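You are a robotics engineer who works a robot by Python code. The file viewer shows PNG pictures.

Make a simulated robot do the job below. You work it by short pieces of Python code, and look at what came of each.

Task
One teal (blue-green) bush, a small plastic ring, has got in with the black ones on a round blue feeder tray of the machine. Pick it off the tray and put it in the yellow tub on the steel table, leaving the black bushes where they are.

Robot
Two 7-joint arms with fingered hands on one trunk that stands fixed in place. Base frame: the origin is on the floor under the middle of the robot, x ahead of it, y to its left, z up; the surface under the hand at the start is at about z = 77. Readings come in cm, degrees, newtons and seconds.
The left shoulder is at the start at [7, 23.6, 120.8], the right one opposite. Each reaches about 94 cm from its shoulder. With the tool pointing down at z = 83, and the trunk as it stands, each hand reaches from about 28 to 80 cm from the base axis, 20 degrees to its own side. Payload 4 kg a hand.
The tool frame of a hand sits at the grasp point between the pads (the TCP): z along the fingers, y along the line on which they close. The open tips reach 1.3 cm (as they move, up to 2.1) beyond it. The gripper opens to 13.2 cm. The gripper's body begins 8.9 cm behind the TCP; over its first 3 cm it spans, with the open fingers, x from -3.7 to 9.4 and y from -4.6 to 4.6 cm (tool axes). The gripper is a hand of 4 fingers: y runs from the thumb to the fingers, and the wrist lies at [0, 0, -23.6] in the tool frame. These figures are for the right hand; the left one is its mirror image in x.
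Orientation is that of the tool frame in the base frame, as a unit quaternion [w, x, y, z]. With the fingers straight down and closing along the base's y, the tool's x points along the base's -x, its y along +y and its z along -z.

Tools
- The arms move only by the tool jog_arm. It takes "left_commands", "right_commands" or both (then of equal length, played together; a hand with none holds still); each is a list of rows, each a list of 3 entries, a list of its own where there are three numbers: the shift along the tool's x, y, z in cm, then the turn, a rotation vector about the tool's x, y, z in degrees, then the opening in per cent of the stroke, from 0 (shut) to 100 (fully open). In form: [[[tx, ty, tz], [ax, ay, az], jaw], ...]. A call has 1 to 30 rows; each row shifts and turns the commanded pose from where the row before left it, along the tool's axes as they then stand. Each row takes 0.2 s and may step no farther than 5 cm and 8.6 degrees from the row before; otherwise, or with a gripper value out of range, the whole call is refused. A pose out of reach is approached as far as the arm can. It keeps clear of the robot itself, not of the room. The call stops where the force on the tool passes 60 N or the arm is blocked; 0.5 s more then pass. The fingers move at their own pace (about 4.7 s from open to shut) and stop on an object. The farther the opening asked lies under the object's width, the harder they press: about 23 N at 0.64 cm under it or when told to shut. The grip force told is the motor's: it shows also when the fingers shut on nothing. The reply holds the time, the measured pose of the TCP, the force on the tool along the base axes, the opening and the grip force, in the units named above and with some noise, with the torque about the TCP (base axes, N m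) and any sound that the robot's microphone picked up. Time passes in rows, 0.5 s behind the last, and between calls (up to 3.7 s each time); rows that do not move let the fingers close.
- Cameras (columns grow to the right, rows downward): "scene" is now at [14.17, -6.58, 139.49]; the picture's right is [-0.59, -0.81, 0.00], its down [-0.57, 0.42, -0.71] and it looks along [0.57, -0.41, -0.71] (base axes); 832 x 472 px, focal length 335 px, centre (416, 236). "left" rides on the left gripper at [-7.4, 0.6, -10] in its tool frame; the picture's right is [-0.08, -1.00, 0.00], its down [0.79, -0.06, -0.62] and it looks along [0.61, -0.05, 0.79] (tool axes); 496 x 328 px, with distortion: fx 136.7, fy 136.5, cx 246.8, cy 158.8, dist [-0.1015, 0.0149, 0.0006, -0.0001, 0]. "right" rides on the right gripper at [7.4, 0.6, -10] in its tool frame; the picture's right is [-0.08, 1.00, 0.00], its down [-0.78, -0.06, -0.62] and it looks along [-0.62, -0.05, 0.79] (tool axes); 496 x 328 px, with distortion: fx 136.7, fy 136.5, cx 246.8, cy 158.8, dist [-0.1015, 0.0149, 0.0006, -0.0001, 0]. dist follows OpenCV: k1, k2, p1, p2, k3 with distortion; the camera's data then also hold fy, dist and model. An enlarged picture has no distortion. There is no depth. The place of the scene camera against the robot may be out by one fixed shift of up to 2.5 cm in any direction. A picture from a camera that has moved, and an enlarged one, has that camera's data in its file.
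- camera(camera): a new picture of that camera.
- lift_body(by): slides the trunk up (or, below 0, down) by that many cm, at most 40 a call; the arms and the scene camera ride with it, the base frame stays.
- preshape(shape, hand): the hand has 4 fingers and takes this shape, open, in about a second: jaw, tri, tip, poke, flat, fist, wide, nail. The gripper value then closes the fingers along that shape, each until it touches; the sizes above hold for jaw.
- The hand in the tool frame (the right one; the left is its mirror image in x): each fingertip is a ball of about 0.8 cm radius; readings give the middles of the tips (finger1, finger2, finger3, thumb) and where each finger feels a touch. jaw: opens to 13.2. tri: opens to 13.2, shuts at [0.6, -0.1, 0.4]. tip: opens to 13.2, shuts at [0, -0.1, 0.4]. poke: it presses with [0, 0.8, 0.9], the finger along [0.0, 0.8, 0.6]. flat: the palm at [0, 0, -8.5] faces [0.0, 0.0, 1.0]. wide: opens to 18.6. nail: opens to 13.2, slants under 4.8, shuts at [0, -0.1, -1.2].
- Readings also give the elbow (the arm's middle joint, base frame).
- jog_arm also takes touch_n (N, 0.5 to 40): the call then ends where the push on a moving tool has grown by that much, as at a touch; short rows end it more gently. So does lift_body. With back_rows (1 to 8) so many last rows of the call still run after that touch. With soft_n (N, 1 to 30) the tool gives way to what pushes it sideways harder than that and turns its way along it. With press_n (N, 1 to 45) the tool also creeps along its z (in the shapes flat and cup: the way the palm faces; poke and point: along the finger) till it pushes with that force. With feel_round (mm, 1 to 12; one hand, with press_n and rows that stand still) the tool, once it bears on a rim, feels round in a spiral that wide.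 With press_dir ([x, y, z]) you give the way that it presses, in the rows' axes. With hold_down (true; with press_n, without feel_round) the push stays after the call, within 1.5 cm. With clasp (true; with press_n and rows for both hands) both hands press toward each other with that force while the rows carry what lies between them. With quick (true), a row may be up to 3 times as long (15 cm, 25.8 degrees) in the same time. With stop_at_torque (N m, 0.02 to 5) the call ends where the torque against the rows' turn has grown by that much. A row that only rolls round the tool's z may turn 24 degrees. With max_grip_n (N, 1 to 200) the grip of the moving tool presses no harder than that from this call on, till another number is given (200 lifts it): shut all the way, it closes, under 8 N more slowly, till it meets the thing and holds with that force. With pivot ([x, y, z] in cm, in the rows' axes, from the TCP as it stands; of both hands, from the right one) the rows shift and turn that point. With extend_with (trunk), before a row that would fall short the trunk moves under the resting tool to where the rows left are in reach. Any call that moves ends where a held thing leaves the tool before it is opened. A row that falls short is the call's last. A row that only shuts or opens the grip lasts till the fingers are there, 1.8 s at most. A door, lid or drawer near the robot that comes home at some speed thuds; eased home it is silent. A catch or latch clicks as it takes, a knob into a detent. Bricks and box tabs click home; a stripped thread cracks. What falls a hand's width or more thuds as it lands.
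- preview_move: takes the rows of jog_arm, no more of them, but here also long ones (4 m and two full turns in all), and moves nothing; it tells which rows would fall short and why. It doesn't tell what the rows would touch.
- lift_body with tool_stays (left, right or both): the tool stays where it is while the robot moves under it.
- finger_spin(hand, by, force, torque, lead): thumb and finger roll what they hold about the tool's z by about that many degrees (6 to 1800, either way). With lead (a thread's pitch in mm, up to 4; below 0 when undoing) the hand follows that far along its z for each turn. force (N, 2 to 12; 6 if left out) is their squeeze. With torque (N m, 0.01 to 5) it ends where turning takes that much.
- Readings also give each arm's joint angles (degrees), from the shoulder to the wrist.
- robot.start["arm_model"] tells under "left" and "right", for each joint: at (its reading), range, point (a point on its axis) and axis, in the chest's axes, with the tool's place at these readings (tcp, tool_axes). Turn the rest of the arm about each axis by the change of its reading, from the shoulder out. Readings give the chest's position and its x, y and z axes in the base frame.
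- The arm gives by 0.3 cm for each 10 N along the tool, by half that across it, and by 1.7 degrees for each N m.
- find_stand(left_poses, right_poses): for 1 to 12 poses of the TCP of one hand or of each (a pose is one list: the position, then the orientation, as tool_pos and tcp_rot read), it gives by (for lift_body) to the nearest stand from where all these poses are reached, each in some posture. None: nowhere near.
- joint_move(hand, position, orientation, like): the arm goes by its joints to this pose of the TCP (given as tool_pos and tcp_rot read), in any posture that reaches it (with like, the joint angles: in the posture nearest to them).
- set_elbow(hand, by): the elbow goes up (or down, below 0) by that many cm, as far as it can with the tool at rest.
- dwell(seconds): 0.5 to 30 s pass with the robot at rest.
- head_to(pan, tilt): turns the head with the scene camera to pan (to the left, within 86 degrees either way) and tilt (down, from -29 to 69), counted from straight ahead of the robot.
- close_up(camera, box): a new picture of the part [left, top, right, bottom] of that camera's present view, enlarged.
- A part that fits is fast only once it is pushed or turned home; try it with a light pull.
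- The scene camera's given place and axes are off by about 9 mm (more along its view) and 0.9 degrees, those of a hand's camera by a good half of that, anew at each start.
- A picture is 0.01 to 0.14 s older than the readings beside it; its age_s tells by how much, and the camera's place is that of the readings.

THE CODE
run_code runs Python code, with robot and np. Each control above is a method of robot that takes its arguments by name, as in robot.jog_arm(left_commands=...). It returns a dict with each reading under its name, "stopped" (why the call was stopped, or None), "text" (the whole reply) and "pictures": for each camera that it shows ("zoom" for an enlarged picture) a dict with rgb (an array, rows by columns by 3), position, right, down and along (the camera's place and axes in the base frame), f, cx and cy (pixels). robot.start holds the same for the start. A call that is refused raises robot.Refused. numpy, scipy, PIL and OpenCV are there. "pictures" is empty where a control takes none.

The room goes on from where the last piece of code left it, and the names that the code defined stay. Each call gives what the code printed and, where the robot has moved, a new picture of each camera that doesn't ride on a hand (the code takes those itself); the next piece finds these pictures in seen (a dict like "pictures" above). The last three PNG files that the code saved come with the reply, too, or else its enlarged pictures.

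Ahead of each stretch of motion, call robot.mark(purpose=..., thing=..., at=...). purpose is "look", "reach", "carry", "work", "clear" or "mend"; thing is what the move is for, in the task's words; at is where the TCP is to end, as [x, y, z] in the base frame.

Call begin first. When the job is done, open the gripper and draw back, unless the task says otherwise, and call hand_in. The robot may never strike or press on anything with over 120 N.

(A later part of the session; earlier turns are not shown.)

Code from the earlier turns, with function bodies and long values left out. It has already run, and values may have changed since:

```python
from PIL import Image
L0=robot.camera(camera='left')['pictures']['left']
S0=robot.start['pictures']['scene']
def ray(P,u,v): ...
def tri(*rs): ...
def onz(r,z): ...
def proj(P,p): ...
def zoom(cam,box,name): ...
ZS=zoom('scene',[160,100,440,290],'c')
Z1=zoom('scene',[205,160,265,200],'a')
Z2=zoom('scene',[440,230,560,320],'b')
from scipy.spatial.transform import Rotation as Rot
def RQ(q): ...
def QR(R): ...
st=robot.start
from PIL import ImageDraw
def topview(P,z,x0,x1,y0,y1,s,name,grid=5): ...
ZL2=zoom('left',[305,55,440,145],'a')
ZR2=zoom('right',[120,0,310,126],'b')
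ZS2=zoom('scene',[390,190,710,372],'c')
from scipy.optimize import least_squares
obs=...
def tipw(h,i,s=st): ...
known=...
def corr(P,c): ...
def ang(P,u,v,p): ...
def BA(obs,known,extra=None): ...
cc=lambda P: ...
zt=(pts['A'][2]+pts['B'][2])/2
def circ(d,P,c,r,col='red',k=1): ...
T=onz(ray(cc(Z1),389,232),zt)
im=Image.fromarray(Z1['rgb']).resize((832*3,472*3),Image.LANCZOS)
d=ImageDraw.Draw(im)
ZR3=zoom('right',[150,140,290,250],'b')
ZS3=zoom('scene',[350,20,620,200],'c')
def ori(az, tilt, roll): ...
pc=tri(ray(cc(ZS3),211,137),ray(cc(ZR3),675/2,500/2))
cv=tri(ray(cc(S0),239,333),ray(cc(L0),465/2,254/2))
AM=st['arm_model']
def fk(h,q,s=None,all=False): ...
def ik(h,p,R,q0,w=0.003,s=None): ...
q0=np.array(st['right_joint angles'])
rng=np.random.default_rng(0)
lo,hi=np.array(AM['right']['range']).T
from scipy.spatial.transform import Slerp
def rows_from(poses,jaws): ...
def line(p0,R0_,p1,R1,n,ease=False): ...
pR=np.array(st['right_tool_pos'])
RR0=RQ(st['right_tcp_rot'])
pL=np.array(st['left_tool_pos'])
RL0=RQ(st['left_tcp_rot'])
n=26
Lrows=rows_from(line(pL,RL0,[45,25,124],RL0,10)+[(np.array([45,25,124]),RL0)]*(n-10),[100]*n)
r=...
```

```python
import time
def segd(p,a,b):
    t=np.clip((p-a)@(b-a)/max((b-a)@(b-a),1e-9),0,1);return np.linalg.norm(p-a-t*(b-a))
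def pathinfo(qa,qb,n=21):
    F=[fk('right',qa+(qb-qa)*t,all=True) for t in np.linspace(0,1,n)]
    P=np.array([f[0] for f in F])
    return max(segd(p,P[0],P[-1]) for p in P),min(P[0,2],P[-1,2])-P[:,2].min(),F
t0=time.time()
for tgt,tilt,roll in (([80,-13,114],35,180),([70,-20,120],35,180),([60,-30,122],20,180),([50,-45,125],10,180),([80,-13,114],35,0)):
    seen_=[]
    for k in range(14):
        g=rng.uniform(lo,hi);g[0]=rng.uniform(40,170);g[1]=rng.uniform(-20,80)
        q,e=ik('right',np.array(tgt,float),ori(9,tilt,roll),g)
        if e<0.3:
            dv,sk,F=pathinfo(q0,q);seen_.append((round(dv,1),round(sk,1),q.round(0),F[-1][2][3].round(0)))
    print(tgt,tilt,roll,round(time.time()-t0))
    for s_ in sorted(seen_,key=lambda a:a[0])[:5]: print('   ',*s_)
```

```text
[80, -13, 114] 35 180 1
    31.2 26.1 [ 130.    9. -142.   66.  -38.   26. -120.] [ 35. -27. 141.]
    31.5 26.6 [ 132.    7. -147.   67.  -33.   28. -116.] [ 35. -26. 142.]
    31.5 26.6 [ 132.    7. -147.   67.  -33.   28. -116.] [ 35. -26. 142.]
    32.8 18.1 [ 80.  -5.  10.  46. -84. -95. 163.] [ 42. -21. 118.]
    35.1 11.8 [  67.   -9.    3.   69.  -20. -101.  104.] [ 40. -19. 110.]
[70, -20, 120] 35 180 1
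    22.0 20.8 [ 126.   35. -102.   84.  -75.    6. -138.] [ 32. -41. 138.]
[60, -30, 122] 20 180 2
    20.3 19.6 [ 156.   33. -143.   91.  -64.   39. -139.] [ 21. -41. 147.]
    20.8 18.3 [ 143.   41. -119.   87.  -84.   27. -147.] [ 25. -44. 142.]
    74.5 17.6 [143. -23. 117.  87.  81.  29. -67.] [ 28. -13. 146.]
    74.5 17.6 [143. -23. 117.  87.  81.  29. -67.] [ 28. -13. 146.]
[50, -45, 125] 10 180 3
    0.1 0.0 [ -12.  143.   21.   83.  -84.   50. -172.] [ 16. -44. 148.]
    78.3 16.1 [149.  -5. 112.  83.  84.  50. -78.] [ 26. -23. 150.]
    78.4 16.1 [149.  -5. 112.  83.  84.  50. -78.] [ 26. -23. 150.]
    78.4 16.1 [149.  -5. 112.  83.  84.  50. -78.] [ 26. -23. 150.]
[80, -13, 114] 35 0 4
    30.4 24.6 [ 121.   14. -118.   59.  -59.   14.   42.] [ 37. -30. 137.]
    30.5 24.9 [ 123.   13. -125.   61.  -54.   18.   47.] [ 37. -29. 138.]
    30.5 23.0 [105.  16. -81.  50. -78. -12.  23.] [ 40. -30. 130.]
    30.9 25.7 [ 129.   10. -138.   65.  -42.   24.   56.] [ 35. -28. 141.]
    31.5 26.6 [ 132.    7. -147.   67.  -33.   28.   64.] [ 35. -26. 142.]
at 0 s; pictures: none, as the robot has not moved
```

```python
m=AM['right'];PT=np.array(m['point']);AX=np.array(m['axis']);AX/=np.linalg.norm(AX,axis=1)[:,None];AT=np.array(m['at'])
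def fkb(Q,s=None):
    s=s or st;N=len(Q);R=np.tile(np.eye(3),(N,1,1));t=np.zeros((N,3));ps=[]
    for i in range(7):
        ps.append(R@PT[i]+t)
        Ri=Rot.from_rotvec(np.radians(Q[:,i]-AT[i])[:,None]*AX[i]).as_matrix()
        t=t+np.einsum('nij,nj->ni',R,PT[i]-Ri@PT[i]);R=R@Ri
    c0=np.array(s['chest position'])
    return R@np.array(m['tcp'])+t+c0,R@np.array(m['tool_axes']).T,ps[3]+c0,ps[5]+c0
HP=np.array([[x,y,z] for x in (-4,4) for y in (-8.5,11) for z in (1.3,-6)]+[[10,0,-9],[10,0,-13],[0,0,1.3]])
def dbox(P,a,b):
    d=np.maximum(np.array(a)-P,P-np.array(b));return np.linalg.norm(np.maximum(d,0),axis=-1)+np.minimum(d.max(-1),0)
def clear(P):
    d=np.stack([np.hypot(P[...,0]-80,P[...,1])-39,P[...,2]-102],-1)
    df=np.linalg.norm(np.maximum(d,0),axis=-1)+np.minimum(d.max(-1),0)
    return np.min([df,dbox(P,[53,-65,0],[76,-47,117.5]),dbox(P,[49,-65,0],[76,-46,110]),dbox(P,[55,-120,0],[120,-60,112]),dbox(P,[40,-3,0],[84,45,107]),dbox(P,[28,-150,0],[200,60,77]),dbox(P,[-20,-15,0],[17,15,150])],0)
def armclear(P,R,E,W):
    H=P[:,None]+np.einsum('nij,kj->nki',R,HP)
    return np.min([clear(H).min(1),clear(W)-6,clear(E)-7,clear((E+W)/2)-6,clear((P+W)/2)-5],0)
PH=np.array([84,-10.7,108]);RH=ori(9,35,180).as_matrix()
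ts=np.linspace(0,1,25)
def ev(q1,qa,RH=RH):
    P,R,E,W=fkb(qa+(q1-qa)*ts[:,None])
    a,b=P[0],P[-1];t=np.clip((P-a)@(b-a)/((b-a)@(b-a)+1e-9),0,1);dv=np.linalg.norm(P-a-t[:,None]*(b-a),axis=1).max()
    sk=min(a[2],b[2])-P[:,2].min();cl=armclear(P,R,E,W)
    ln=np.linalg.norm(np.diff(P,axis=0),axis=1).sum()+np.linalg.norm(b-PH)
    Z=np.vstack([R[:,:,2],RH[:,2]]);rot=np.degrees(np.linalg.norm(np.diff(Z,axis=0),axis=1).sum())
    rem=np.degrees(Rot.from_matrix(R[-1].T@RH).magnitude())
    return dict(dv=dv,sk=sk,cl=cl[3:].min(),cl0=cl[:3].min(),ln=ln,rot=rot,rem=rem,P=P,R=R,E=E)
from scipy.optimize import differential_evolution as DE
def cost(q1,qa):
    e=ev(q1,qa);return e['ln']+0.25*e['rot']+0.1*e['rem']+10*max(0,e['dv']-18)+10*max(0,e['sk']-3.5)+10*max(0,4-e['cl'])+10*max(0,2-e['cl0'])+3*max(0,110-e['P'][-1,2])
bnd=[(20,160),(-15,60),(-135,135),(20,135),(-78,78),(-105,105),(-165,165)]
for sd in range(3):
    r=DE(cost,bnd,args=(q0,),seed=sd,maxiter=90,popsize=12,polish=False)
    e=ev(r.x,q0);print(r.x.round(0),round(r.fun,1),{k:round(v,1) for k,v in e.items() if np.ndim(v)==0})
    print(np.hstack([e['P'][::4],e['R'][::4,:,2],e['E'][::4]]).round(1))
```

```text
[ 22.  60.  35. 112. -78.  18. 164.] 102.3 {'dv': np.float64(3.9), 'sk': np.float64(3.4), 'cl': np.float64(3.9), 'cl0': np.float64(2.1), 'ln': np.float64(63.6), 'rot': np.float64(129.5), 'rem': np.float64(56.7)}
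[[ 4.830e+01 -4.700e+01  1.207e+02  0.000e+00 -0.000e+00 -1.000e+00
   1.860e+01 -4.210e+01  1.481e+02]
 [ 4.750e+01 -4.810e+01  1.189e+02  1.000e-01  1.000e-01 -1.000e+00
   1.440e+01 -4.870e+01  1.440e+02]
 [ 4.780e+01 -4.750e+01  1.176e+02  3.000e-01  3.000e-01 -9.000e-01
   1.110e+01 -5.380e+01  1.378e+02]
 [ 4.900e+01 -4.560e+01  1.174e+02  4.000e-01  4.000e-01 -8.000e-01
   9.400e+00 -5.710e+01  1.303e+02]
 [ 5.070e+01 -4.280e+01  1.187e+02  6.000e-01  5.000e-01 -6.000e-01
   9.600e+00 -5.840e+01  1.222e+02]
 [ 5.220e+01 -3.980e+01  1.216e+02  7.000e-01  6.000e-01 -4.000e-01
   1.170e+01 -5.750e+01  1.142e+02]
 [ 5.310e+01 -3.680e+01  1.258e+02  7.000e-01  7.000e-01 -2.000e-01
   1.540e+01 -5.460e+01  1.074e+02]]
[ 23.  60.  33. 110. -78.  23. 159.] 103.2 {'dv': np.float64(4.0), 'sk': np.float64(3.4), 'cl': np.float64(4.0), 'cl0': np.float64(2.1), 'ln': np.float64(63.4), 'rot': np.float64(133.4), 'rem': np.float64(61.8)}
[[ 4.830e+01 -4.700e+01  1.207e+02  0.000e+00 -0.000e+00 -1.000e+00
   1.860e+01 -4.210e+01  1.481e+02]
 [ 4.740e+01 -4.800e+01  1.190e+02  1.000e-01  2.000e-01 -1.000e+00
   1.430e+01 -4.880e+01  1.439e+02]
 [ 4.760e+01 -4.730e+01  1.176e+02  3.000e-01  3.000e-01 -9.000e-01
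   1.100e+01 -5.390e+01  1.378e+02]
 [ 4.860e+01 -4.530e+01  1.173e+02  4.000e-01  5.000e-01 -8.000e-01
   9.400e+00 -5.710e+01  1.302e+02]
 [ 5.020e+01 -4.230e+01  1.184e+02  5.000e-01  6.000e-01 -6.000e-01
   9.600e+00 -5.840e+01  1.220e+02]
 [ 5.160e+01 -3.890e+01  1.211e+02  6.000e-01  7.000e-01 -4.000e-01
   1.180e+01 -5.750e+01  1.141e+02]
 [ 5.250e+01 -3.550e+01  1.252e+02  6.000e-01  7.000e-01 -2.000e-01
   1.570e+01 -5.450e+01  1.073e+02]]
[ 22.  60.  35. 110. -78.  21. 164.] 102.5 {'dv': np.float64(3.9), 'sk': np.float64(3.4), 'cl': np.float64(4.0), 'cl0': np.float64(2.1), 'ln': np.float64(63.1), 'rot': np.float64(132.2), 'rem': np.float64(58.6)}
[[ 4.830e+01 -4.700e+01  1.207e+02  0.000e+00 -0.000e+00 -1.000e+00
   1.860e+01 -4.210e+01  1.481e+02]
 [ 4.750e+01 -4.800e+01  1.190e+02  1.000e-01  2.000e-01 -1.000e+00
   1.440e+01 -4.880e+01  1.439e+02]
 [ 4.780e+01 -4.740e+01  1.177e+02  3.000e-01  3.000e-01 -9.000e-01
   1.110e+01 -5.390e+01  1.378e+02]
 [ 4.890e+01 -4.550e+01  1.174e+02  4.000e-01  4.000e-01 -8.000e-01
   9.400e+00 -5.710e+01  1.302e+02]
 [ 5.050e+01 -4.270e+01  1.186e+02  5.000e-01  6.000e-01 -6.000e-01
   9.600e+00 -5.840e+01  1.220e+02]
 [ 5.200e+01 -3.950e+01  1.213e+02  6.000e-01  7.000e-01 -4.000e-01
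   1.170e+01 -5.750e+01  1.141e+02]
 [ 5.290e+01 -3.650e+01  1.254e+02  7.000e-01  7.000e-01 -2.000e-01
   1.550e+01 -5.450e+01  1.072e+02]]
at 0 s; pictures: none, as the robot has not moved
```

```python
np.set_printoptions(suppress=True,linewidth=160)
robot.mark(purpose='reach',thing='teal bush',at=[85.8,-10.4,98.6])
r=robot.preshape(shape='tip',hand='right');print(r['text']);cur=r
zoom('scene',[380,0,610,130],'a')
P=robot.camera(camera='right')['pictures']['right'];Image.fromarray(P['rgb']).resize((992,656),Image.LANCZOS).save('b.png')
```

```text
t: 0.9
left_tool_pos: [48.23, -4.95, 123.69]
left_tcp_rot: [-0.001, 0.0, 1.0, 0.002]
left_wrist_force: [0.0, 0.3, -0.6]
left_wrist_torque: [0.01, -0.02, 0.02]
left_width: 13.17
left_grip_force: 0.0
left_shape: jaw
left_fingertips: [[-2.28, 7.37, 0.53], [-0.01, 7.38, 0.52], [2.28, 7.41, 0.55], [-0.01, -7.54, 0.37]]
left_joint angles: [155.6, -8.0, -128.3, 77.7, -58.0, 73.1, -96.1]
left_elbow: [22.88, 16.07, 151.04]
right_tool_pos: [48.67, -47.31, 120.21]
right_tcp_rot: [-0.002, 0.0, 1.0, 0.0]
right_wrist_force: [0.2, -0.1, -0.1]
right_wrist_torque: [0.0, -0.03, 0.0]
right_width: 13.21
right_grip_force: 0.1
right_shape: tip
right_fingertips: [[2.21, 9.56, -0.54], [0.07, 7.41, 0.53], [-2.29, 9.6, -0.64], [0.04, -7.6, 0.34]]
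right_joint angles: [-17.6, 146.5, 13.1, 82.0, -83.6, 54.3, 11.6]
right_elbow: [18.95, -42.31, 147.8]
trunk travel left (down, up): [-68.8, 25.2]
chest position: [0.3, -0.27, 120.85]
chest axes: [[1.0, 0.0001, -0.003], [-0.0001, 1.0, 0.0018], [0.003, -0.0018, 1.0]]
head pan, tilt: [-35.8, 45.0]
a (472, 832, 3) 1212.5 130.2 853.7
at 1 s; pictures: scene, a.png, b.png
```

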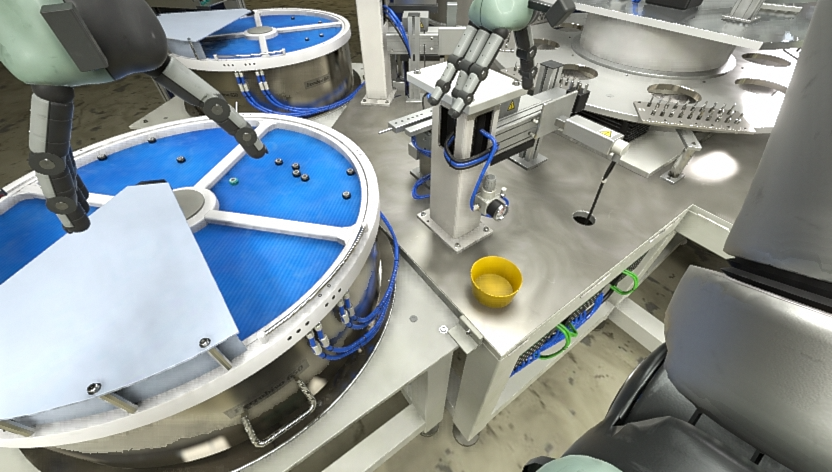

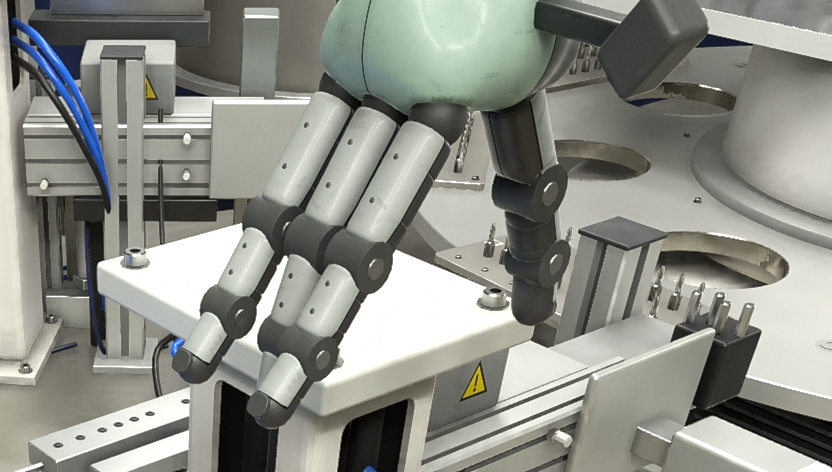

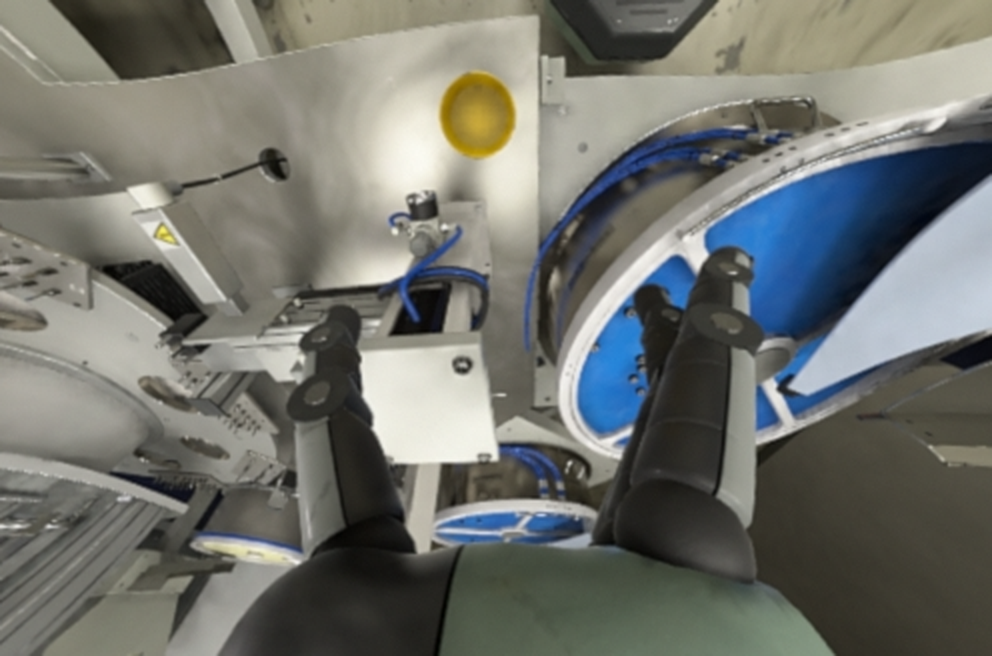

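```python
blk=np.array([onz(ray(cc(ZS),*p),zt) for p in ((362,150),(404,161),(406,179),(428,189),(541,175),(531,233),(119,145),(47,97))]);print(blk)
HP=np.array([[x,y,z] for x in (-3.2,3.2) for y,z in ((10.5,0.2),(9.5,-3),(8,-6))]+[[x,-8.5,z] for x in (-1.2,1.2) for z in (1.3,-5)]+[[10,0,-9],[10,0,-13],[0,8,1.3],[-4,4,-9],[-4,-4,-9]])
q0=np.array(cur['right_joint angles'])
def gori(az,tilt,side): return Rot.from_euler('z',az,degrees=True)*Rot.from_euler('x',-side,degrees=True)*ori(0,tilt,180)
RG=gori(3,34.5,4);print(RG.as_matrix().round(3))
PH=np.array([83,-11,108]);RHm=RG.as_matrix()
def cost(q1,qa):
    e=ev(q1,qa,RHm);return e['ln']+0.3*e['rot']+0.12*e['rem']+10*max(0,e['dv']-15)+10*max(0,e['sk']-3.3)+10*max(0,5.5-e['cl'])+10*max(0,3-e['cl0'])+3*max(0,113-e['P'][-1,2])
bnd=[(0,160),(-15,62),(-135,135),(20,130),(-76,76),(-105,105),(-150,150)]
res=[]
for sd in range(3):
    r=DE(cost,bnd,args=(q0,),seed=sd,maxiter=200,popsize=12,tol=1e-4,polish=False)
    e=ev(r.x,q0,RHm);print(r.x.round(0),round(r.fun,1),{k:round(float(v),1) for k,v in e.items() if np.ndim(v)==0});res.append(r)
q1=min(res,key=lambda r:r.fun).x;e=ev(q1,q0,RHm)
print(np.hstack([e['P'][::3],e['R'][::3,:,2],e['E'][::3]]).round(1))
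p1,R1=fk('right',q1);q=q1.copy()
for p,R in line(p1,R1,PH,RG,8)[1:]+[(np.array([85.8,-10.4,98.6]),RG)]:
    q,er=ik('right',p,R,q);F=fk('right',q,all=True)[2];print(q.round(0),round(er,2),F[3].round(0),F[5].round(0),round(segd(tipw('left',3),F[3],F[5]),1))
```

```text
[[ 87.32 -20.98  98.57]
 [ 83.22 -23.48  98.57]
 [ 80.36 -22.55  98.57]
 [ 77.75 -23.54  98.57]
 [ 73.76 -32.6   98.57]
 [ 66.79 -28.01  98.57]
 [101.85  -2.64  98.57]
 [116.16   1.75  98.57]]
[[ 0.821  0.052  0.569]
 [ 0.083 -0.996 -0.028]
 [ 0.565  0.07  -0.822]]
[ 16.  62.  36. 106. -76.  31. 150.] 111.8 {'dv': 3.9, 'sk': 3.3, 'cl': 5.5, 'cl0': 4.1, 'ln': 60.4, 'rot': 142.4, 'rem': 72.2}
[ 46.  62.  29.  84. -76. -29.  72.] 142.6 {'dv': 5.0, 'sk': 0.0, 'cl': 5.5, 'cl0': 4.1, 'ln': 94.8, 'rot': 125.1, 'rem': 85.5}
[ 15.  62.  37. 106. -76.  31. 150.] 111.8 {'dv': 4.0, 'sk': 3.3, 'cl': 5.5, 'cl0': 4.1, 'ln': 60.4, 'rot': 142.4, 'rem': 72.1}
[[ 48.2 -47.1 120.7   0.   -0.   -1.   18.6 -42.1 148.1]
 [ 47.7 -47.4 119.3   0.1   0.1  -1.   15.8 -47.1 145.2]
 [ 47.7 -47.  118.1   0.2   0.3  -0.9  13.2 -51.3 141.2]
 [ 48.1 -46.  117.5   0.3   0.4  -0.9  11.2 -54.6 136.3]
 [ 48.8 -44.5 117.5   0.4   0.5  -0.8  10.  -56.9 130.8]
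 [ 49.6 -42.7 118.2   0.5   0.6  -0.7   9.5 -58.2 124.9]
 [ 50.3 -40.9 119.6   0.5   0.7  -0.5   9.9 -58.3 118.8]
 [ 50.9 -39.1 121.6   0.6   0.7  -0.3  11.2 -57.3 112.9]
 [ 51.3 -37.5 124.2   0.6   0.8  -0.1  13.2 -55.2 107.5]]
[ 20.  63.  26. 111. -71.  19. 160.] 0.0 [ 15. -55. 108.] [ 39. -51. 128.] 39.6
[ 33.  62.  10. 113. -70.   6. 168.] 0.0 [ 18. -55. 109.] [ 42. -45. 128.] 33.7
[ 47.  48.   2. 110. -84. -13. 172.] 0.5 [ 26. -50. 107.] [ 46. -40. 128.] 27.9
[ 53.  41.  -7. 103. -84. -25. 172.] 2.56 [ 30. -46. 107.] [ 50. -35. 127.] 23.1
[ 58.  31. -13.  94. -84. -39. 172.] 3.95 [ 34. -41. 107.] [ 55. -30. 125.] 18.7
[ 63.  18. -14.  80. -84. -57. 172.] 4.07 [ 38. -34. 109.] [ 60. -23. 125.] 14.6
[ 67.  -5.  10.  64. -84. -95. 159.] 0.01 [ 40. -21. 110.] [ 64. -16. 128.] 8.2
[ 75.  -2. -12.  46. -58. -84. 154.] 0.0 [ 41. -22. 115.] [ 70. -10. 127.] 7.2
[ 72.   0. -26.  39. -43. -68. 147.] 0.0 [ 41. -23. 113.] [ 72. -10. 118.] 10.8
at 1 s; pictures: none, as the robot has not moved
```

```python
PH=np.array([84,-10.6,106])
fam={}
for nm,g in (('up',[112,6,-120,45,-50,10,-140]),('low',[68,0,-15,45,-45,-70,140])):
    qh,er=ik('right',PH,RG,np.array(g,float));fam[nm]=qh;print(nm,qh.round(0),er)
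def ev2(q1,qh):
    e=ev(q1,q0,RHm);P,R,E,W=fkb(q1+(qh-q1)*ts[:,None])
    e['cl2']=armclear(P,R,E,W)[:-5].min()
    e['P']=np.vstack([e['P'],P[1:]]);e['R']=np.vstack([e['R'],R[1:]]);e['E']=np.vstack([e['E'],E[1:]])
    e['ln']=np.linalg.norm(np.diff(e['P'],axis=0),axis=1).sum();e['el']=np.linalg.norm(np.diff(e['E'],axis=0),axis=1).sum()
    e['rot']=np.degrees(np.linalg.norm(np.diff(e['R'][:,:,2],axis=0),axis=1).sum())
    e['rem']=np.degrees(np.linalg.norm(np.diff(e['R'],axis=0),axis=(1,2)).sum()/2**.5)
    return e
def cost2(q1,qh):
    e=ev2(q1,qh);return e['ln']+0.25*e['rot']+0.1*e['rem']+0.15*e['el']+10*max(0,e['dv']-15)+10*max(0,e['sk']-3.3)+10*max(0,5.5-e['cl'])+10*max(0,3-e['cl0'])+10*max(0,4.5-e['cl2'])
bnd=[(0,160),(-15,62),(-135,135),(20,130),(-76,76),(-105,105),(-160,160)]
best={}
for nm in fam:
    r=DE(cost2,bnd,args=(fam[nm],),seed=1,maxiter=160,popsize=10,tol=1e-4,polish=False)
    e=ev2(r.x,fam[nm]);print(nm,r.x.round(0),round(r.fun,1),{k:round(float(v),1) for k,v in e.items() if np.ndim(v)==0});best[nm]=r.x
    print(np.hstack([e['P'][::4],e['R'][::4,:,2],e['R'][::4,:,1],e['E'][::4]]).round(1))
```

```text
up [ 110.    1. -122.   41.  -58.   12. -137.] 0.00069555894104002
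low [ 72.  -2. -14.  47. -46. -83. 143.] 0.00045477536375719974
up [  86.   55.   10.   60.  -76.  -71. -137.] 208.7 {'dv': 15.0, 'sk': 0.0, 'cl': 8.4, 'cl0': 4.1, 'ln': 140.3, 'rot': 128.0, 'rem': 222.6, 'cl2': 4.5, 'el': 94.4}
[[ 48.2 -47.1 120.7   0.   -0.   -1.    0.    1.   -0.   18.6 -42.1 148.1]
 [ 48.2 -59.7 127.5   0.4  -0.1  -0.9  -0.2   0.9  -0.2  10.1 -49.2 144.4]
 [ 46.7 -70.8 131.1   0.6  -0.2  -0.7  -0.3   0.8  -0.5   5.3 -54.5 137. ]
 [ 46.1 -79.1 131.4   0.8  -0.4  -0.5  -0.2   0.6  -0.7   5.5 -57.6 128.6]
 [ 48.6 -83.1 130.4   0.8  -0.5  -0.4  -0.2   0.4  -0.9  10.6 -58.3 122.1]
 [ 54.  -82.1 131.6   0.8  -0.5  -0.4  -0.3   0.2  -0.9  18.5 -56.5 119.8]
 [ 59.7 -76.4 137.3   0.8  -0.5  -0.4  -0.5  -0.   -0.9  26.6 -52.3 122.7]
 [ 74.2 -59.7 135.3   0.9  -0.3  -0.4  -0.5  -0.3  -0.8  31.6 -48.1 124. ]
 [ 82.9 -42.  130.5   0.9  -0.1  -0.5  -0.4  -0.6  -0.7  35.5 -43.1 125.6]
 [ 86.3 -26.7 123.6   0.8   0.1  -0.6  -0.3  -0.8  -0.6  38.3 -37.6 127.1]
 [ 86.3 -16.1 115.9   0.7   0.1  -0.7  -0.2  -0.9  -0.4  39.9 -32.  128.6]
 [ 85.  -11.  109.5   0.6   0.1  -0.8  -0.1  -1.   -0.2  40.5 -26.6 130. ]
 [ 84.  -10.6 106.3   0.6  -0.   -0.8   0.1  -1.    0.1  40.2 -21.6 131.3]]
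low [ 68.  28.  39.  83. -76. -65.  47.] 176.5 {'dv': 15.0, 'sk': 0.0, 'cl': 5.5, 'cl0': 4.1, 'ln': 104.1, 'rot': 138.7, 'rem': 236.3, 'cl2': 4.5, 'el': 93.4}
[[ 48.2 -47.1 120.7   0.   -0.   -1.    0.    1.   -0.   18.6 -42.1 148.1]
 [ 49.5 -55.8 123.8   0.4   0.   -0.9   0.1   1.    0.1  11.1 -50.9 142.3]
 [ 51.5 -62.6 126.    0.7  -0.   -0.7   0.3   0.9   0.2   7.6 -56.5 132.5]
 [ 54.4 -67.3 127.7   0.9  -0.1  -0.5   0.4   0.8   0.5   9.7 -58.4 121.8]
 [ 58.4 -68.9 129.1   1.   -0.1  -0.3   0.3   0.5   0.8  16.7 -56.3 113.5]
 [ 63.7 -66.4 131.1   1.   -0.2  -0.2   0.2   0.2   1.   26.4 -50.4 110. ]
 [ 69.2 -58.8 135.1   1.   -0.1  -0.1   0.1  -0.1   1.   35.6 -41.4 112.2]
 [ 76.  -50.6 131.1   1.   -0.   -0.3   0.2  -0.4   0.9  37.3 -38.4 112.2]
 [ 81.  -41.7 126.5   0.9   0.   -0.4   0.3  -0.6   0.7  38.7 -35.3 112.4]
 [ 84.2 -32.8 121.5   0.8   0.1  -0.5   0.4  -0.8   0.5  39.8 -32.  112.6]
 [ 85.5 -24.3 116.3   0.8   0.1  -0.7   0.4  -0.9   0.3  40.5 -28.6 112.8]
 [ 85.4 -16.8 111.1   0.7   0.1  -0.8   0.2  -1.    0.1  40.9 -25.1 113.1]
 [ 84.  -10.6 106.3   0.6  -0.   -0.8   0.1  -1.    0.1  41.  -21.7 113.5]]
at 1 s; pictures: none, as the robot has not moved
```

```python
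qh=fam['low'];NW=10
lo2=np.array([0,-15,-135,20,-77,-108,-160.]);hi2=np.array([160,65,135,130,77,108,160.])
t1=np.linspace(0,1,9)
def full(x):
    W_=x.reshape(NW,7);return np.vstack([q0+(W_[0]-q0)*t1[:,None],W_[1:],qh])
def resid(x):
    Q=full(x);P,R,E,W=fkb(Q);cl=armclear(P,R,E,W)
    sk=np.maximum(0,min(P[0,2],P[8,2])-P[:9,2]-3.2)
    return np.concatenate([np.diff(P,axis=0).ravel(),12*np.diff(R,axis=0).ravel(),0.4*np.diff(E,axis=0).ravel(),0.15*np.diff(Q,axis=0).ravel(),8*np.maximum(0,5.5-cl[2:-2]),10*sk,0.7*np.diff(P,2,axis=0).ravel()])
sols=[]
for g in ([22,60,35,110,-76,15,100],[35,40,35,115,-60,-40,60],[30,20,20,120,-20,-70,60]):
    g=np.array(g,float);x0=np.array([g+(qh-g)*t for t in np.linspace(0,1,NW+1)[:-1]]).ravel()
    s=least_squares(resid,x0,bounds=(np.tile(lo2,NW),np.tile(hi2,NW)),max_nfev=80);sols.append(s);print(s.cost,s.x[:7].round(0))
s=min(sols,key=lambda s:s.cost);Q=full(s.x);P,R,E,W=fkb(Q)
print(np.hstack([Q.round(0),P.round(0),R[:,:,2].round(1),E.round(0),armclear(P,R,E,W).round(1)[:,None]]))
```

```text
382.8955701178873 [ 27.  65.  32.  98. -77.  33. 108.]
483.54187454236376 [ 47.  65.  24.  82. -77. -10.  35.]
573.4393453379608 [ 59.  32.  32.  92. -65. -68.  65.]
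[[-18.  146.   13.   82.  -84.   54.   12.   48.  -47.  121.    0.   -0.   -1.   19.  -42.  148.    4.1]
 [-12.  136.   15.   84.  -83.   52.   24.   48.  -48.  121.    0.1   0.1  -1.   15.  -47.  146.    5.5]
 [ -7.  126.   18.   86.  -82.   49.   36.   48.  -48.  120.    0.2   0.3  -0.9  12.  -51.  142.    6.5]
 [ -1.  116.   20.   88.  -81.   46.   48.   48.  -48.  121.    0.3   0.4  -0.9  10.  -54.  137.    6.1]
 [  5.  106.   22.   90.  -80.   44.   60.   49.  -47.  121.    0.4   0.5  -0.7   9.  -57.  132.    5.4]
 [ 10.   96.   25.   92.  -79.   41.   72.   50.  -45.  123.    0.5   0.6  -0.6   9.  -58.  126.    5.4]
 [ 16.   85.   27.   94.  -79.   38.   84.   51.  -44.  125.    0.6   0.7  -0.4  10.  -58.  120.    5.5]
 [ 21.   75.   29.   96.  -78.   36.   96.   52.  -42.  127.    0.6   0.7  -0.3  12.  -58.  115.    7.7]
 [ 27.   65.   32.   98.  -77.   33.  108.   52.  -40.  130.    0.6   0.8  -0.1  15.  -56.  110.    9.7]
 [ 33.   60.   27.  102.  -77.   22.  116.   56.  -38.  129.    0.7   0.7  -0.1  18.  -54.  109.    8. ]
 [ 37.   54.   21.  105.  -77.    9.  122.   60.  -35.  127.    0.7   0.7  -0.1  21.  -52.  107.    6.8]
 [ 41.   47.   14.  105.  -77.   -3.  128.   64.  -32.  124.    0.8   0.6  -0.2  24.  -50.  106.    6.9]
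 [ 45.   41.    8.  104.  -77.  -17.  133.   68.  -29.  121.    0.8   0.5  -0.2  28.  -47.  105.    6.3]
 [ 49.   34.    2.  101.  -77.  -30.  138.   71.  -26.  119.    0.8   0.4  -0.3  31.  -43.  104.    5.5]
 [ 53.   27.   -3.   96.  -77.  -43.  142.   75.  -23.  116.    0.9   0.3  -0.4  34.  -39.  105.    7. ]
 [ 56.   19.   -7.   88.  -75.  -56.  146.   78.  -20.  114.    0.8   0.2  -0.5  36.  -35.  105.    7.7]
 [ 61.   11.   -9.   77.  -70.  -68.  147.   81.  -17.  111.    0.8   0.1  -0.6  38.  -30.  107.    5.7]
 [ 66.    4.  -11.   64.  -61.  -78.  146.   83.  -14.  109.    0.7   0.   -0.7  40.  -25.  110.    2.1]
 [ 72.   -2.  -14.   47.  -46.  -83.  143.   84.  -11.  106.    0.6  -0.   -0.8  41.  -22.  114.   -0.6]]
at 1 s; pictures: none, as the robot has not moved
```

```python
hi2[1]=61
s=least_squares(resid,np.clip(s.x,np.tile(lo2,NW)+.01,np.tile(hi2,NW)-.01),bounds=(np.tile(lo2,NW),np.tile(hi2,NW)),max_nfev=80)
Q=full(s.x);q1=Q[8];e=ev(q1,q0,RHm);print(q1.round(1),{k:round(float(v),1) for k,v in e.items() if np.ndim(v)==0})
assert e['cl']>4.8 and e['sk']<3
p1,R1=fk('right',q1)
robot.mark(purpose='reach',thing='teal bush',at=[float(x) for x in p1])
cur=robot.joint_move(hand='right',position=[float(x) for x in p1],orientation=[float(x) for x in QR(R1)],like=[float(x) for x in q1]);print(cur['text'])
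R1p=robot.camera(camera='right')['pictures']['right'];R1p['cam']='R';Image.fromarray(R1p['rgb']).resize((992,656),Image.LANCZOS).save('b.png')
```

```text
[ 28.   61.   32.9  96.9 -77.   33.8 109.4] {'dv': 1.2, 'sk': 0.2, 'cl': 5.2, 'cl0': 4.1, 'ln': 65.4, 'rot': 159.3, 'rem': 98.7}
Traceback (most recent call last):
  File "code16", line 7, in <module>
    cur=robot.joint_move(hand='right',position=[float(x) for x in p1],orientation=[float(x) for x in QR(R1)],like=[float(x) for x in q1]);print(cur['text'])
Refused: it found no way there; nothing moved
at 1 s; pictures: scene
```

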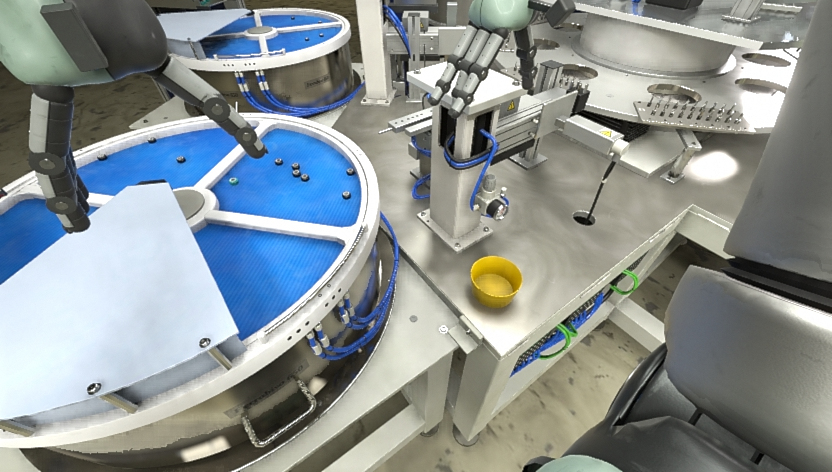

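```python
print(p1,QR(R1))
print(robot.find_stand(right_poses=[[float(x) for x in list(p1)+QR(R1)]])['text'])
pR=np.array(cur['right_tool_pos']);RR0=RQ(cur['right_tcp_rot'])
Q=full(s.x)
poses=[(pR,RR0)]+[fk('right',q) for q in Q[1:]]
print(robot.preview_move(right_commands=rows_from(poses,[100]*len(poses)))['text'])
```

```text
[ 52.34558229 -40.29408778 130.64632865] [np.float64(-0.030347324126684422), np.float64(0.441935854952976), np.float64(0.5411709484322668), np.float64(0.7147767096081494)]
by: 0.0
every row is in reach
right fingertips at the last pose, as now bent (base frame): [[86.0, -19.8, 108.7], [84.6, -17.8, 106.3], [82.2, -20.2, 106.1], [83.8, -2.9, 105.4]]
at 1 s; pictures: scene
```

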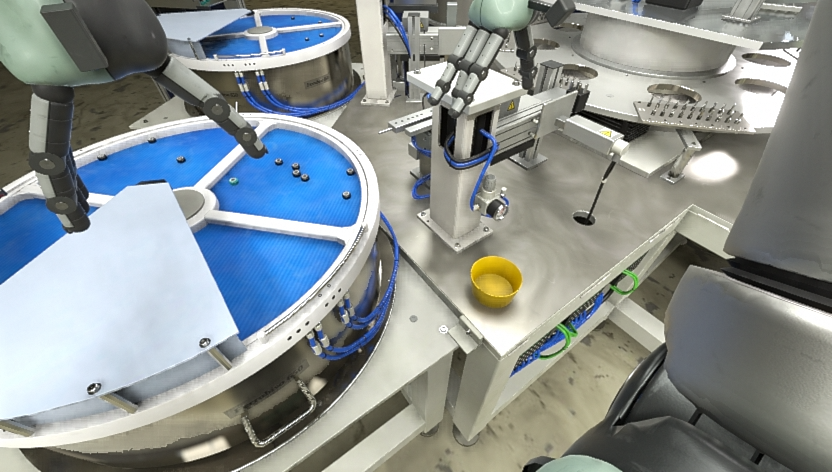

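```python
from scipy.interpolate import CubicSpline
from scipy.ndimage import gaussian_filter1d
def smooth_resample(poses,dmax=3.5,amax=8.3,sig=0.6,ease=(2,3)):
    P=np.array([p for p,_ in poses]);Qt=np.array([R.as_quat() for _,R in poses])
    for i in range(1,len(Qt)):
        if Qt[i]@Qt[i-1]<0: Qt[i]*=-1
    X=np.hstack([P,Qt]);k=40;u=np.linspace(0,len(X)-1,(len(X)-1)*k+1)
    D=np.array([np.interp(u,np.arange(len(X)),X[:,i]) for i in range(7)]).T
    if sig:
        n=len(D);Dp=np.vstack([2*D[0]-D[:0:-1],D,2*D[-1]-D[-2::-1]]);D=gaussian_filter1d(Dp,sig*k,axis=0)[n-1:2*n-1]
    Rs=Rot.from_quat(D[:,3:])
    c=np.concatenate([[0],np.cumsum(np.maximum(np.linalg.norm(np.diff(D[:,:3],axis=0),axis=1)/dmax,np.degrees((Rs[:-1].inv()*Rs[1:]).magnitude())/amax))])
    n=1
    while True:
        w=np.ones(n)
        for i in range(min(ease[0],n)): w[i]=min(w[i],(i+1)/(ease[0]+1))
        for i in range(min(ease[1],n)): w[-1-i]=min(w[-1-i],(i+1)/(ease[1]+1))
        if w.sum()>=c[-1]: break
        n+=1
    cs=np.concatenate([[0],np.cumsum(w)])/w.sum()*c[-1]
    E_=np.array([np.interp(cs,c,D[:,i]) for i in range(7)]).T
    return [(e[:3],Rot.from_quat(e[3:])) for e in E_]
path=smooth_resample(poses,ease=(1,1));print(len(path))
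for i,(p,R) in enumerate(path): print(i,p.round(1),R.as_matrix()[:,2].round(2))
pL=np.array(cur['left_tool_pos']);RL0=RQ(cur['left_tcp_rot'])
def lrows(n,k=14): return rows_from(line(pL,RL0,[47,11,pL[2]],RL0,k,True),[100]*k)+[[[0,0,0],[0,0,0],100]]*(n-k)
pv=path[:26]+path[27:-1:3]+[path[-1],(np.array([86.3,-10.4,98.5]),RG)]
print(len(pv))
print(robot.preview_move(right_commands=rows_from(pv,[30]*len(pv)),left_commands=lrows(len(pv)-1))['text'])
```

```text
32
0 [ 48.7 -47.3 120.2] [-0.  0. -1.]
1 [ 48.5 -47.5 120.2] [ 0.02  0.04 -1.  ]
2 [ 48.2 -47.8 120.3] [ 0.09  0.12 -0.99]
3 [ 48.  -48.  120.3] [ 0.15  0.19 -0.97]
4 [ 48.  -48.1 120.4] [ 0.21  0.26 -0.94]
5 [ 48.2 -48.  120.5] [ 0.28  0.33 -0.9 ]
6 [ 48.4 -47.7 120.7] [ 0.34  0.4  -0.85]
7 [ 48.8 -47.3 121. ] [ 0.39  0.47 -0.79]
8 [ 49.2 -46.8 121.5] [ 0.45  0.53 -0.72]
9 [ 49.7 -46.2 122.2] [ 0.49  0.59 -0.64]
10 [ 50.2 -45.4 123. ] [ 0.53  0.64 -0.55]
11 [ 50.7 -44.6 124. ] [ 0.56  0.68 -0.46]
12 [ 51.2 -43.7 125.2] [ 0.59  0.72 -0.36]
13 [ 51.6 -42.8 126.5] [ 0.6   0.76 -0.26]
14 [ 52.  -41.8 128. ] [ 0.61  0.78 -0.15]
15 [ 52.7 -40.5 129.4] [ 0.61  0.79 -0.05]
16 [ 54.8 -38.4 129.5] [ 0.65  0.76 -0.01]
17 [ 57.4 -36.4 128.4] [ 0.69  0.72 -0.04]
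18 [ 59.9 -34.6 127. ] [ 0.73  0.68 -0.08]
19 [ 62.3 -32.8 125.4] [ 0.76  0.64 -0.11]
20 [ 64.7 -31.  123.8] [ 0.79  0.59 -0.15]
21 [ 67.1 -29.2 122.2] [ 0.82  0.54 -0.2 ]
22 [ 69.4 -27.3 120.6] [ 0.84  0.49 -0.25]
23 [ 71.7 -25.5 118.9] [ 0.85  0.43 -0.3 ]
24 [ 73.9 -23.6 117.1] [ 0.86  0.37 -0.36]
25 [ 76.1 -21.6 115.4] [ 0.85  0.31 -0.42]
26 [ 78.1 -19.5 113.6] [ 0.83  0.24 -0.49]
27 [ 80.  -17.4 111.7] [ 0.8   0.17 -0.57]
28 [ 81.5 -15.4 110. ] [ 0.75  0.1  -0.65]
29 [ 82.7 -13.4 108.3] [ 0.69  0.04 -0.72]
30 [ 83.6 -11.5 106.8] [ 0.61 -0.01 -0.79]
31 [ 84.  -10.6 106. ] [ 0.57 -0.03 -0.82]
30
every row is in reach
left fingertips at the last pose, as now bent (base frame): [[49.2, 18.4, 123.1], [46.9, 18.4, 123.1], [44.6, 18.4, 123.1], [46.9, 3.4, 123.2]]
right fingertips at the last pose, as now bent (base frame): [[88.3, -19.6, 101.2], [86.9, -17.6, 98.8], [84.5, -20.0, 98.6], [86.1, -2.7, 97.9]]
at 1 s; pictures: scene
```

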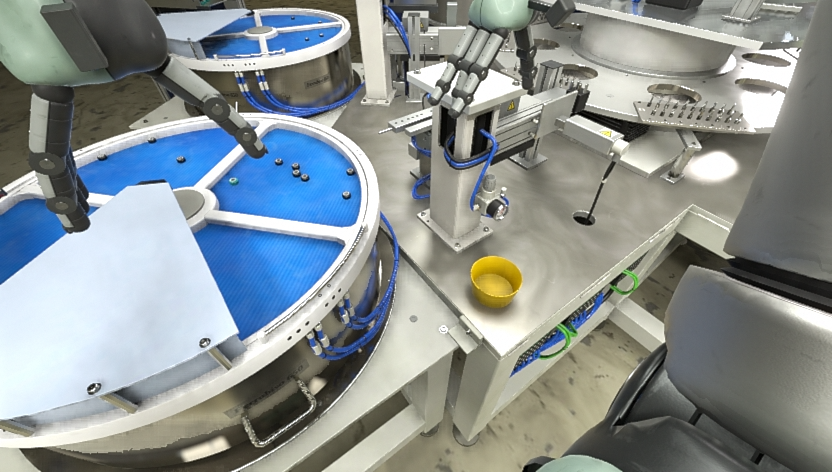

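```python
seg=smooth_resample(path[:27],amax=8.45,sig=0,ease=(0,2));rr=rows_from(seg,[24]*len(seg));print(len(rr))
robot.mark(purpose='reach',thing='teal bush',at=[float(x) for x in seg[-1][0]])
cur=robot.jog_arm(right_commands=rr,left_commands=lrows(len(rr)));print(cur['text'])
cmd=seg[-1]
def hcam(name):
    P=robot.camera(camera='right')['pictures']['right'];P['cam']='R';Image.fromarray(P['rgb']).resize((992,656),Image.LANCZOS).save(name+'.png');return P
def hzoom(box,name,cam='right'):
    P=robot.close_up(camera=cam,box=[int(round(b)) for b in box])['pictures']['zoom'];P['cam']=cam[0].upper()
    Image.fromarray(P['rgb']).resize((P['rgb'].shape[1]*2,P['rgb'].shape[0]*2),Image.LANCZOS).save(name+'.png');return P
H1=hcam('a');u,v=proj(cc(H1),T);print(u,v)
H1z=hzoom([u-75,v-50,u+75,v+50],'b');s1=cur
```

```text
26
t: 7.3
left_tool_pos: [46.95, 10.93, 123.7]
left_tcp_rot: [-0.001, 0.001, 1.0, 0.002]
left_wrist_force: [0.2, 0.4, 0.0]
left_wrist_torque: [-0.01, 0.0, 0.01]
left_width: 13.17
left_grip_force: 0.0
left_shape: jaw
left_fingertips: [[-2.28, 7.37, 0.53], [-0.01, 7.38, 0.52], [2.28, 7.41, 0.55], [-0.01, -7.54, 0.37]]
left_joint angles: [160.2, 13.1, -131.4, 96.0, -68.0, 64.7, -110.5]
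left_elbow: [20.45, 29.06, 152.39]
right_tool_pos: [78.04, -19.28, 113.86]
right_tcp_rot: [0.0, 0.829, 0.238, 0.506]
right_wrist_force: [-0.7, 0.4, 0.8]
right_wrist_torque: [0.01, 0.02, -0.01]
right_width: 3.05
right_grip_force: 0.1
right_shape: tip
right_fingertips: [[2.28, 9.94, -0.97], [0.01, 2.3, 0.67], [-2.3, 10.03, -1.03], [0.04, -2.6, 0.38]]
right_joint angles: [63.3, 32.4, -26.9, 91.1, -68.7, -44.0, 161.4]
right_elbow: [35.34, -40.84, 109.94]
left joints allow a turn about the tool's z of: [70.0, -290.0]
right joints allow a turn about the tool's z of: [180.0, -360.0]
trunk travel left (down, up): [-68.8, 25.2]
chest position: [0.38, -0.11, 120.85]
chest axes: [[1.0, 0.0, -0.0035], [0.0, 1.0, 0.0007], [0.0035, -0.0007, 1.0]]
head pan, tilt: [-35.8, 45.0]
212.2 135.6
at 7 s; pictures: scene, a.png, b.png
```

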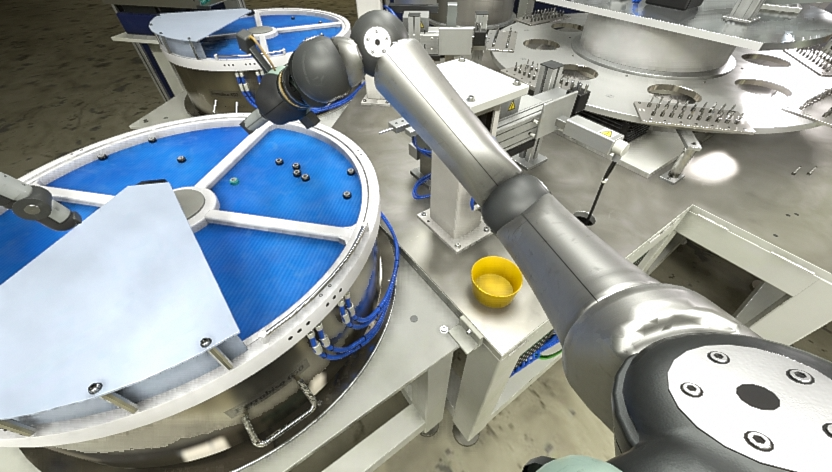

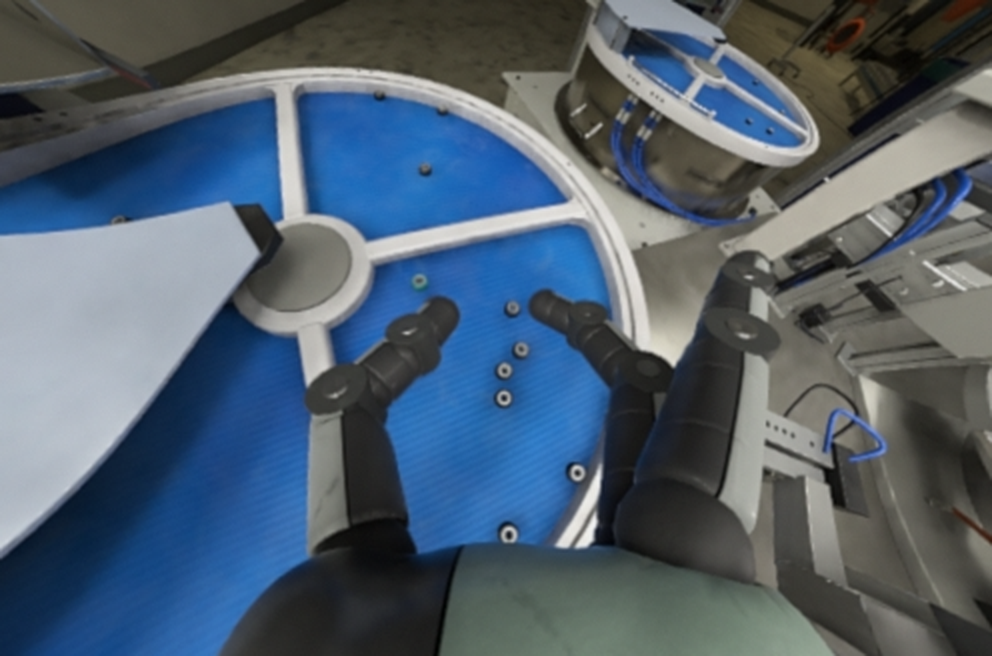

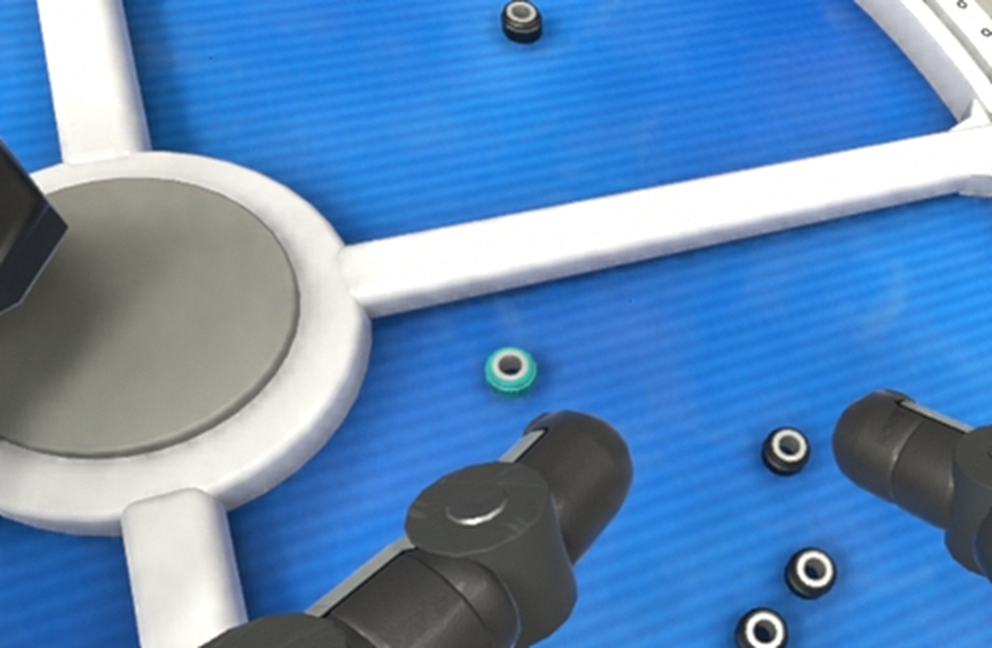

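```python
H1y=hzoom([220,150,320,285],'a')
obs['teal']=[(Z1,389,232),(H1z,510.5/2,365/2)]
obs['b1']=[(ZS,362,150),(H1z,788/2,443/2)]
obs['b2']=[(ZS,404,161),(H1z,814/2,568/2)]
obs['b3']=[(ZS,406,179),(H1z,764/2,628/2)]
obs['b7']=[(ZS,119,145),(H1z,520/2,13/2)]
obs['A'].append((H1,508.5/2,535/2));obs['B'].append((H1,577/2,472/2))
obs.pop('hub')
known2=known+[(H1z,582/2,463/2,tipw('right',3,s1)),(H1z,880/2,441/2,tipw('right',1,s1))]
def flat(p):
    z=np.array([p[n][2] for n in ('teal','b1','b2','b3','b7','A','B')]);return (z-z.mean())/0.1
C,pts=BA(obs,known2,flat);T=pts['teal']
for i in (1,3): print(2*proj(cc(H1z),tipw('right',i,s1)))
print('spoke edge',[onz(ray(cc(Z1),*p),z) for z in (98,99,100) for p in ((0,240),(262,0))])
print('spoke edge',[onz(ray(cc(H1z),*p),z) for z in (98,99,100) for p in ((345/2,246/2),(950/2,128/2))])
topview(cc(H1z),T[2]+0.3,74,98,-28,2,30,'b',grid=2)
```

```text
cost 19.06802261959551 169
S [ 1.48 -2.05 -0.87 -0.51 -0.5   0.1 ]
L [-0.21  0.37  0.55 -0.36  0.02  0.5 ]
R [-0.02 -0.3  -0.23 -0.23 -0.04  0.39]
corner [ 28.44 -38.96  77.21]
corner2 [  28.22 -115.57   78.36]
hole [ 43.16 -86.45  77.64]
tub [ 40.73 -48.64  82.57]
bolt1 [ 55.25 -50.21  78.92]
bolt2 [ 55.16 -60.12  79.14]
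bolt3 [ 40.73 -34.2   74.68]
A [ 66.32 -27.93  98.72]
B [ 73.22 -32.38  98.7 ]
post [ 53.55 -25.29 101.63]
teal [ 85.09 -10.35  98.71]
b1 [ 86.69 -20.83  98.71]
b2 [ 82.53 -23.34  98.72]
b3 [ 79.82 -22.42  98.71]
b7 [101.08  -2.64  98.71]
[880.6 432.2]
[582.8 462. ]
spoke edge [array([90.34, -4.42, 98.  ]), array([ 95.87, -10.38,  98.  ]), array([88.59, -4.51, 99.  ]), array([ 93.99, -10.33,  99.  ]), array([ 86.84,  -4.6 , 100.  ]), array([ 92.11, -10.28, 100.  ])]
spoke edge [array([87.24, -2.3 , 98.  ]), array([106.19, -22.45,  98.  ]), array([86.71, -2.91, 99.  ]), array([104.97, -22.33,  99.  ]), array([ 86.18,  -3.52, 100.  ]), array([103.75, -22.21, 100.  ])]
at 7 s; pictures: a.png, b.png
```

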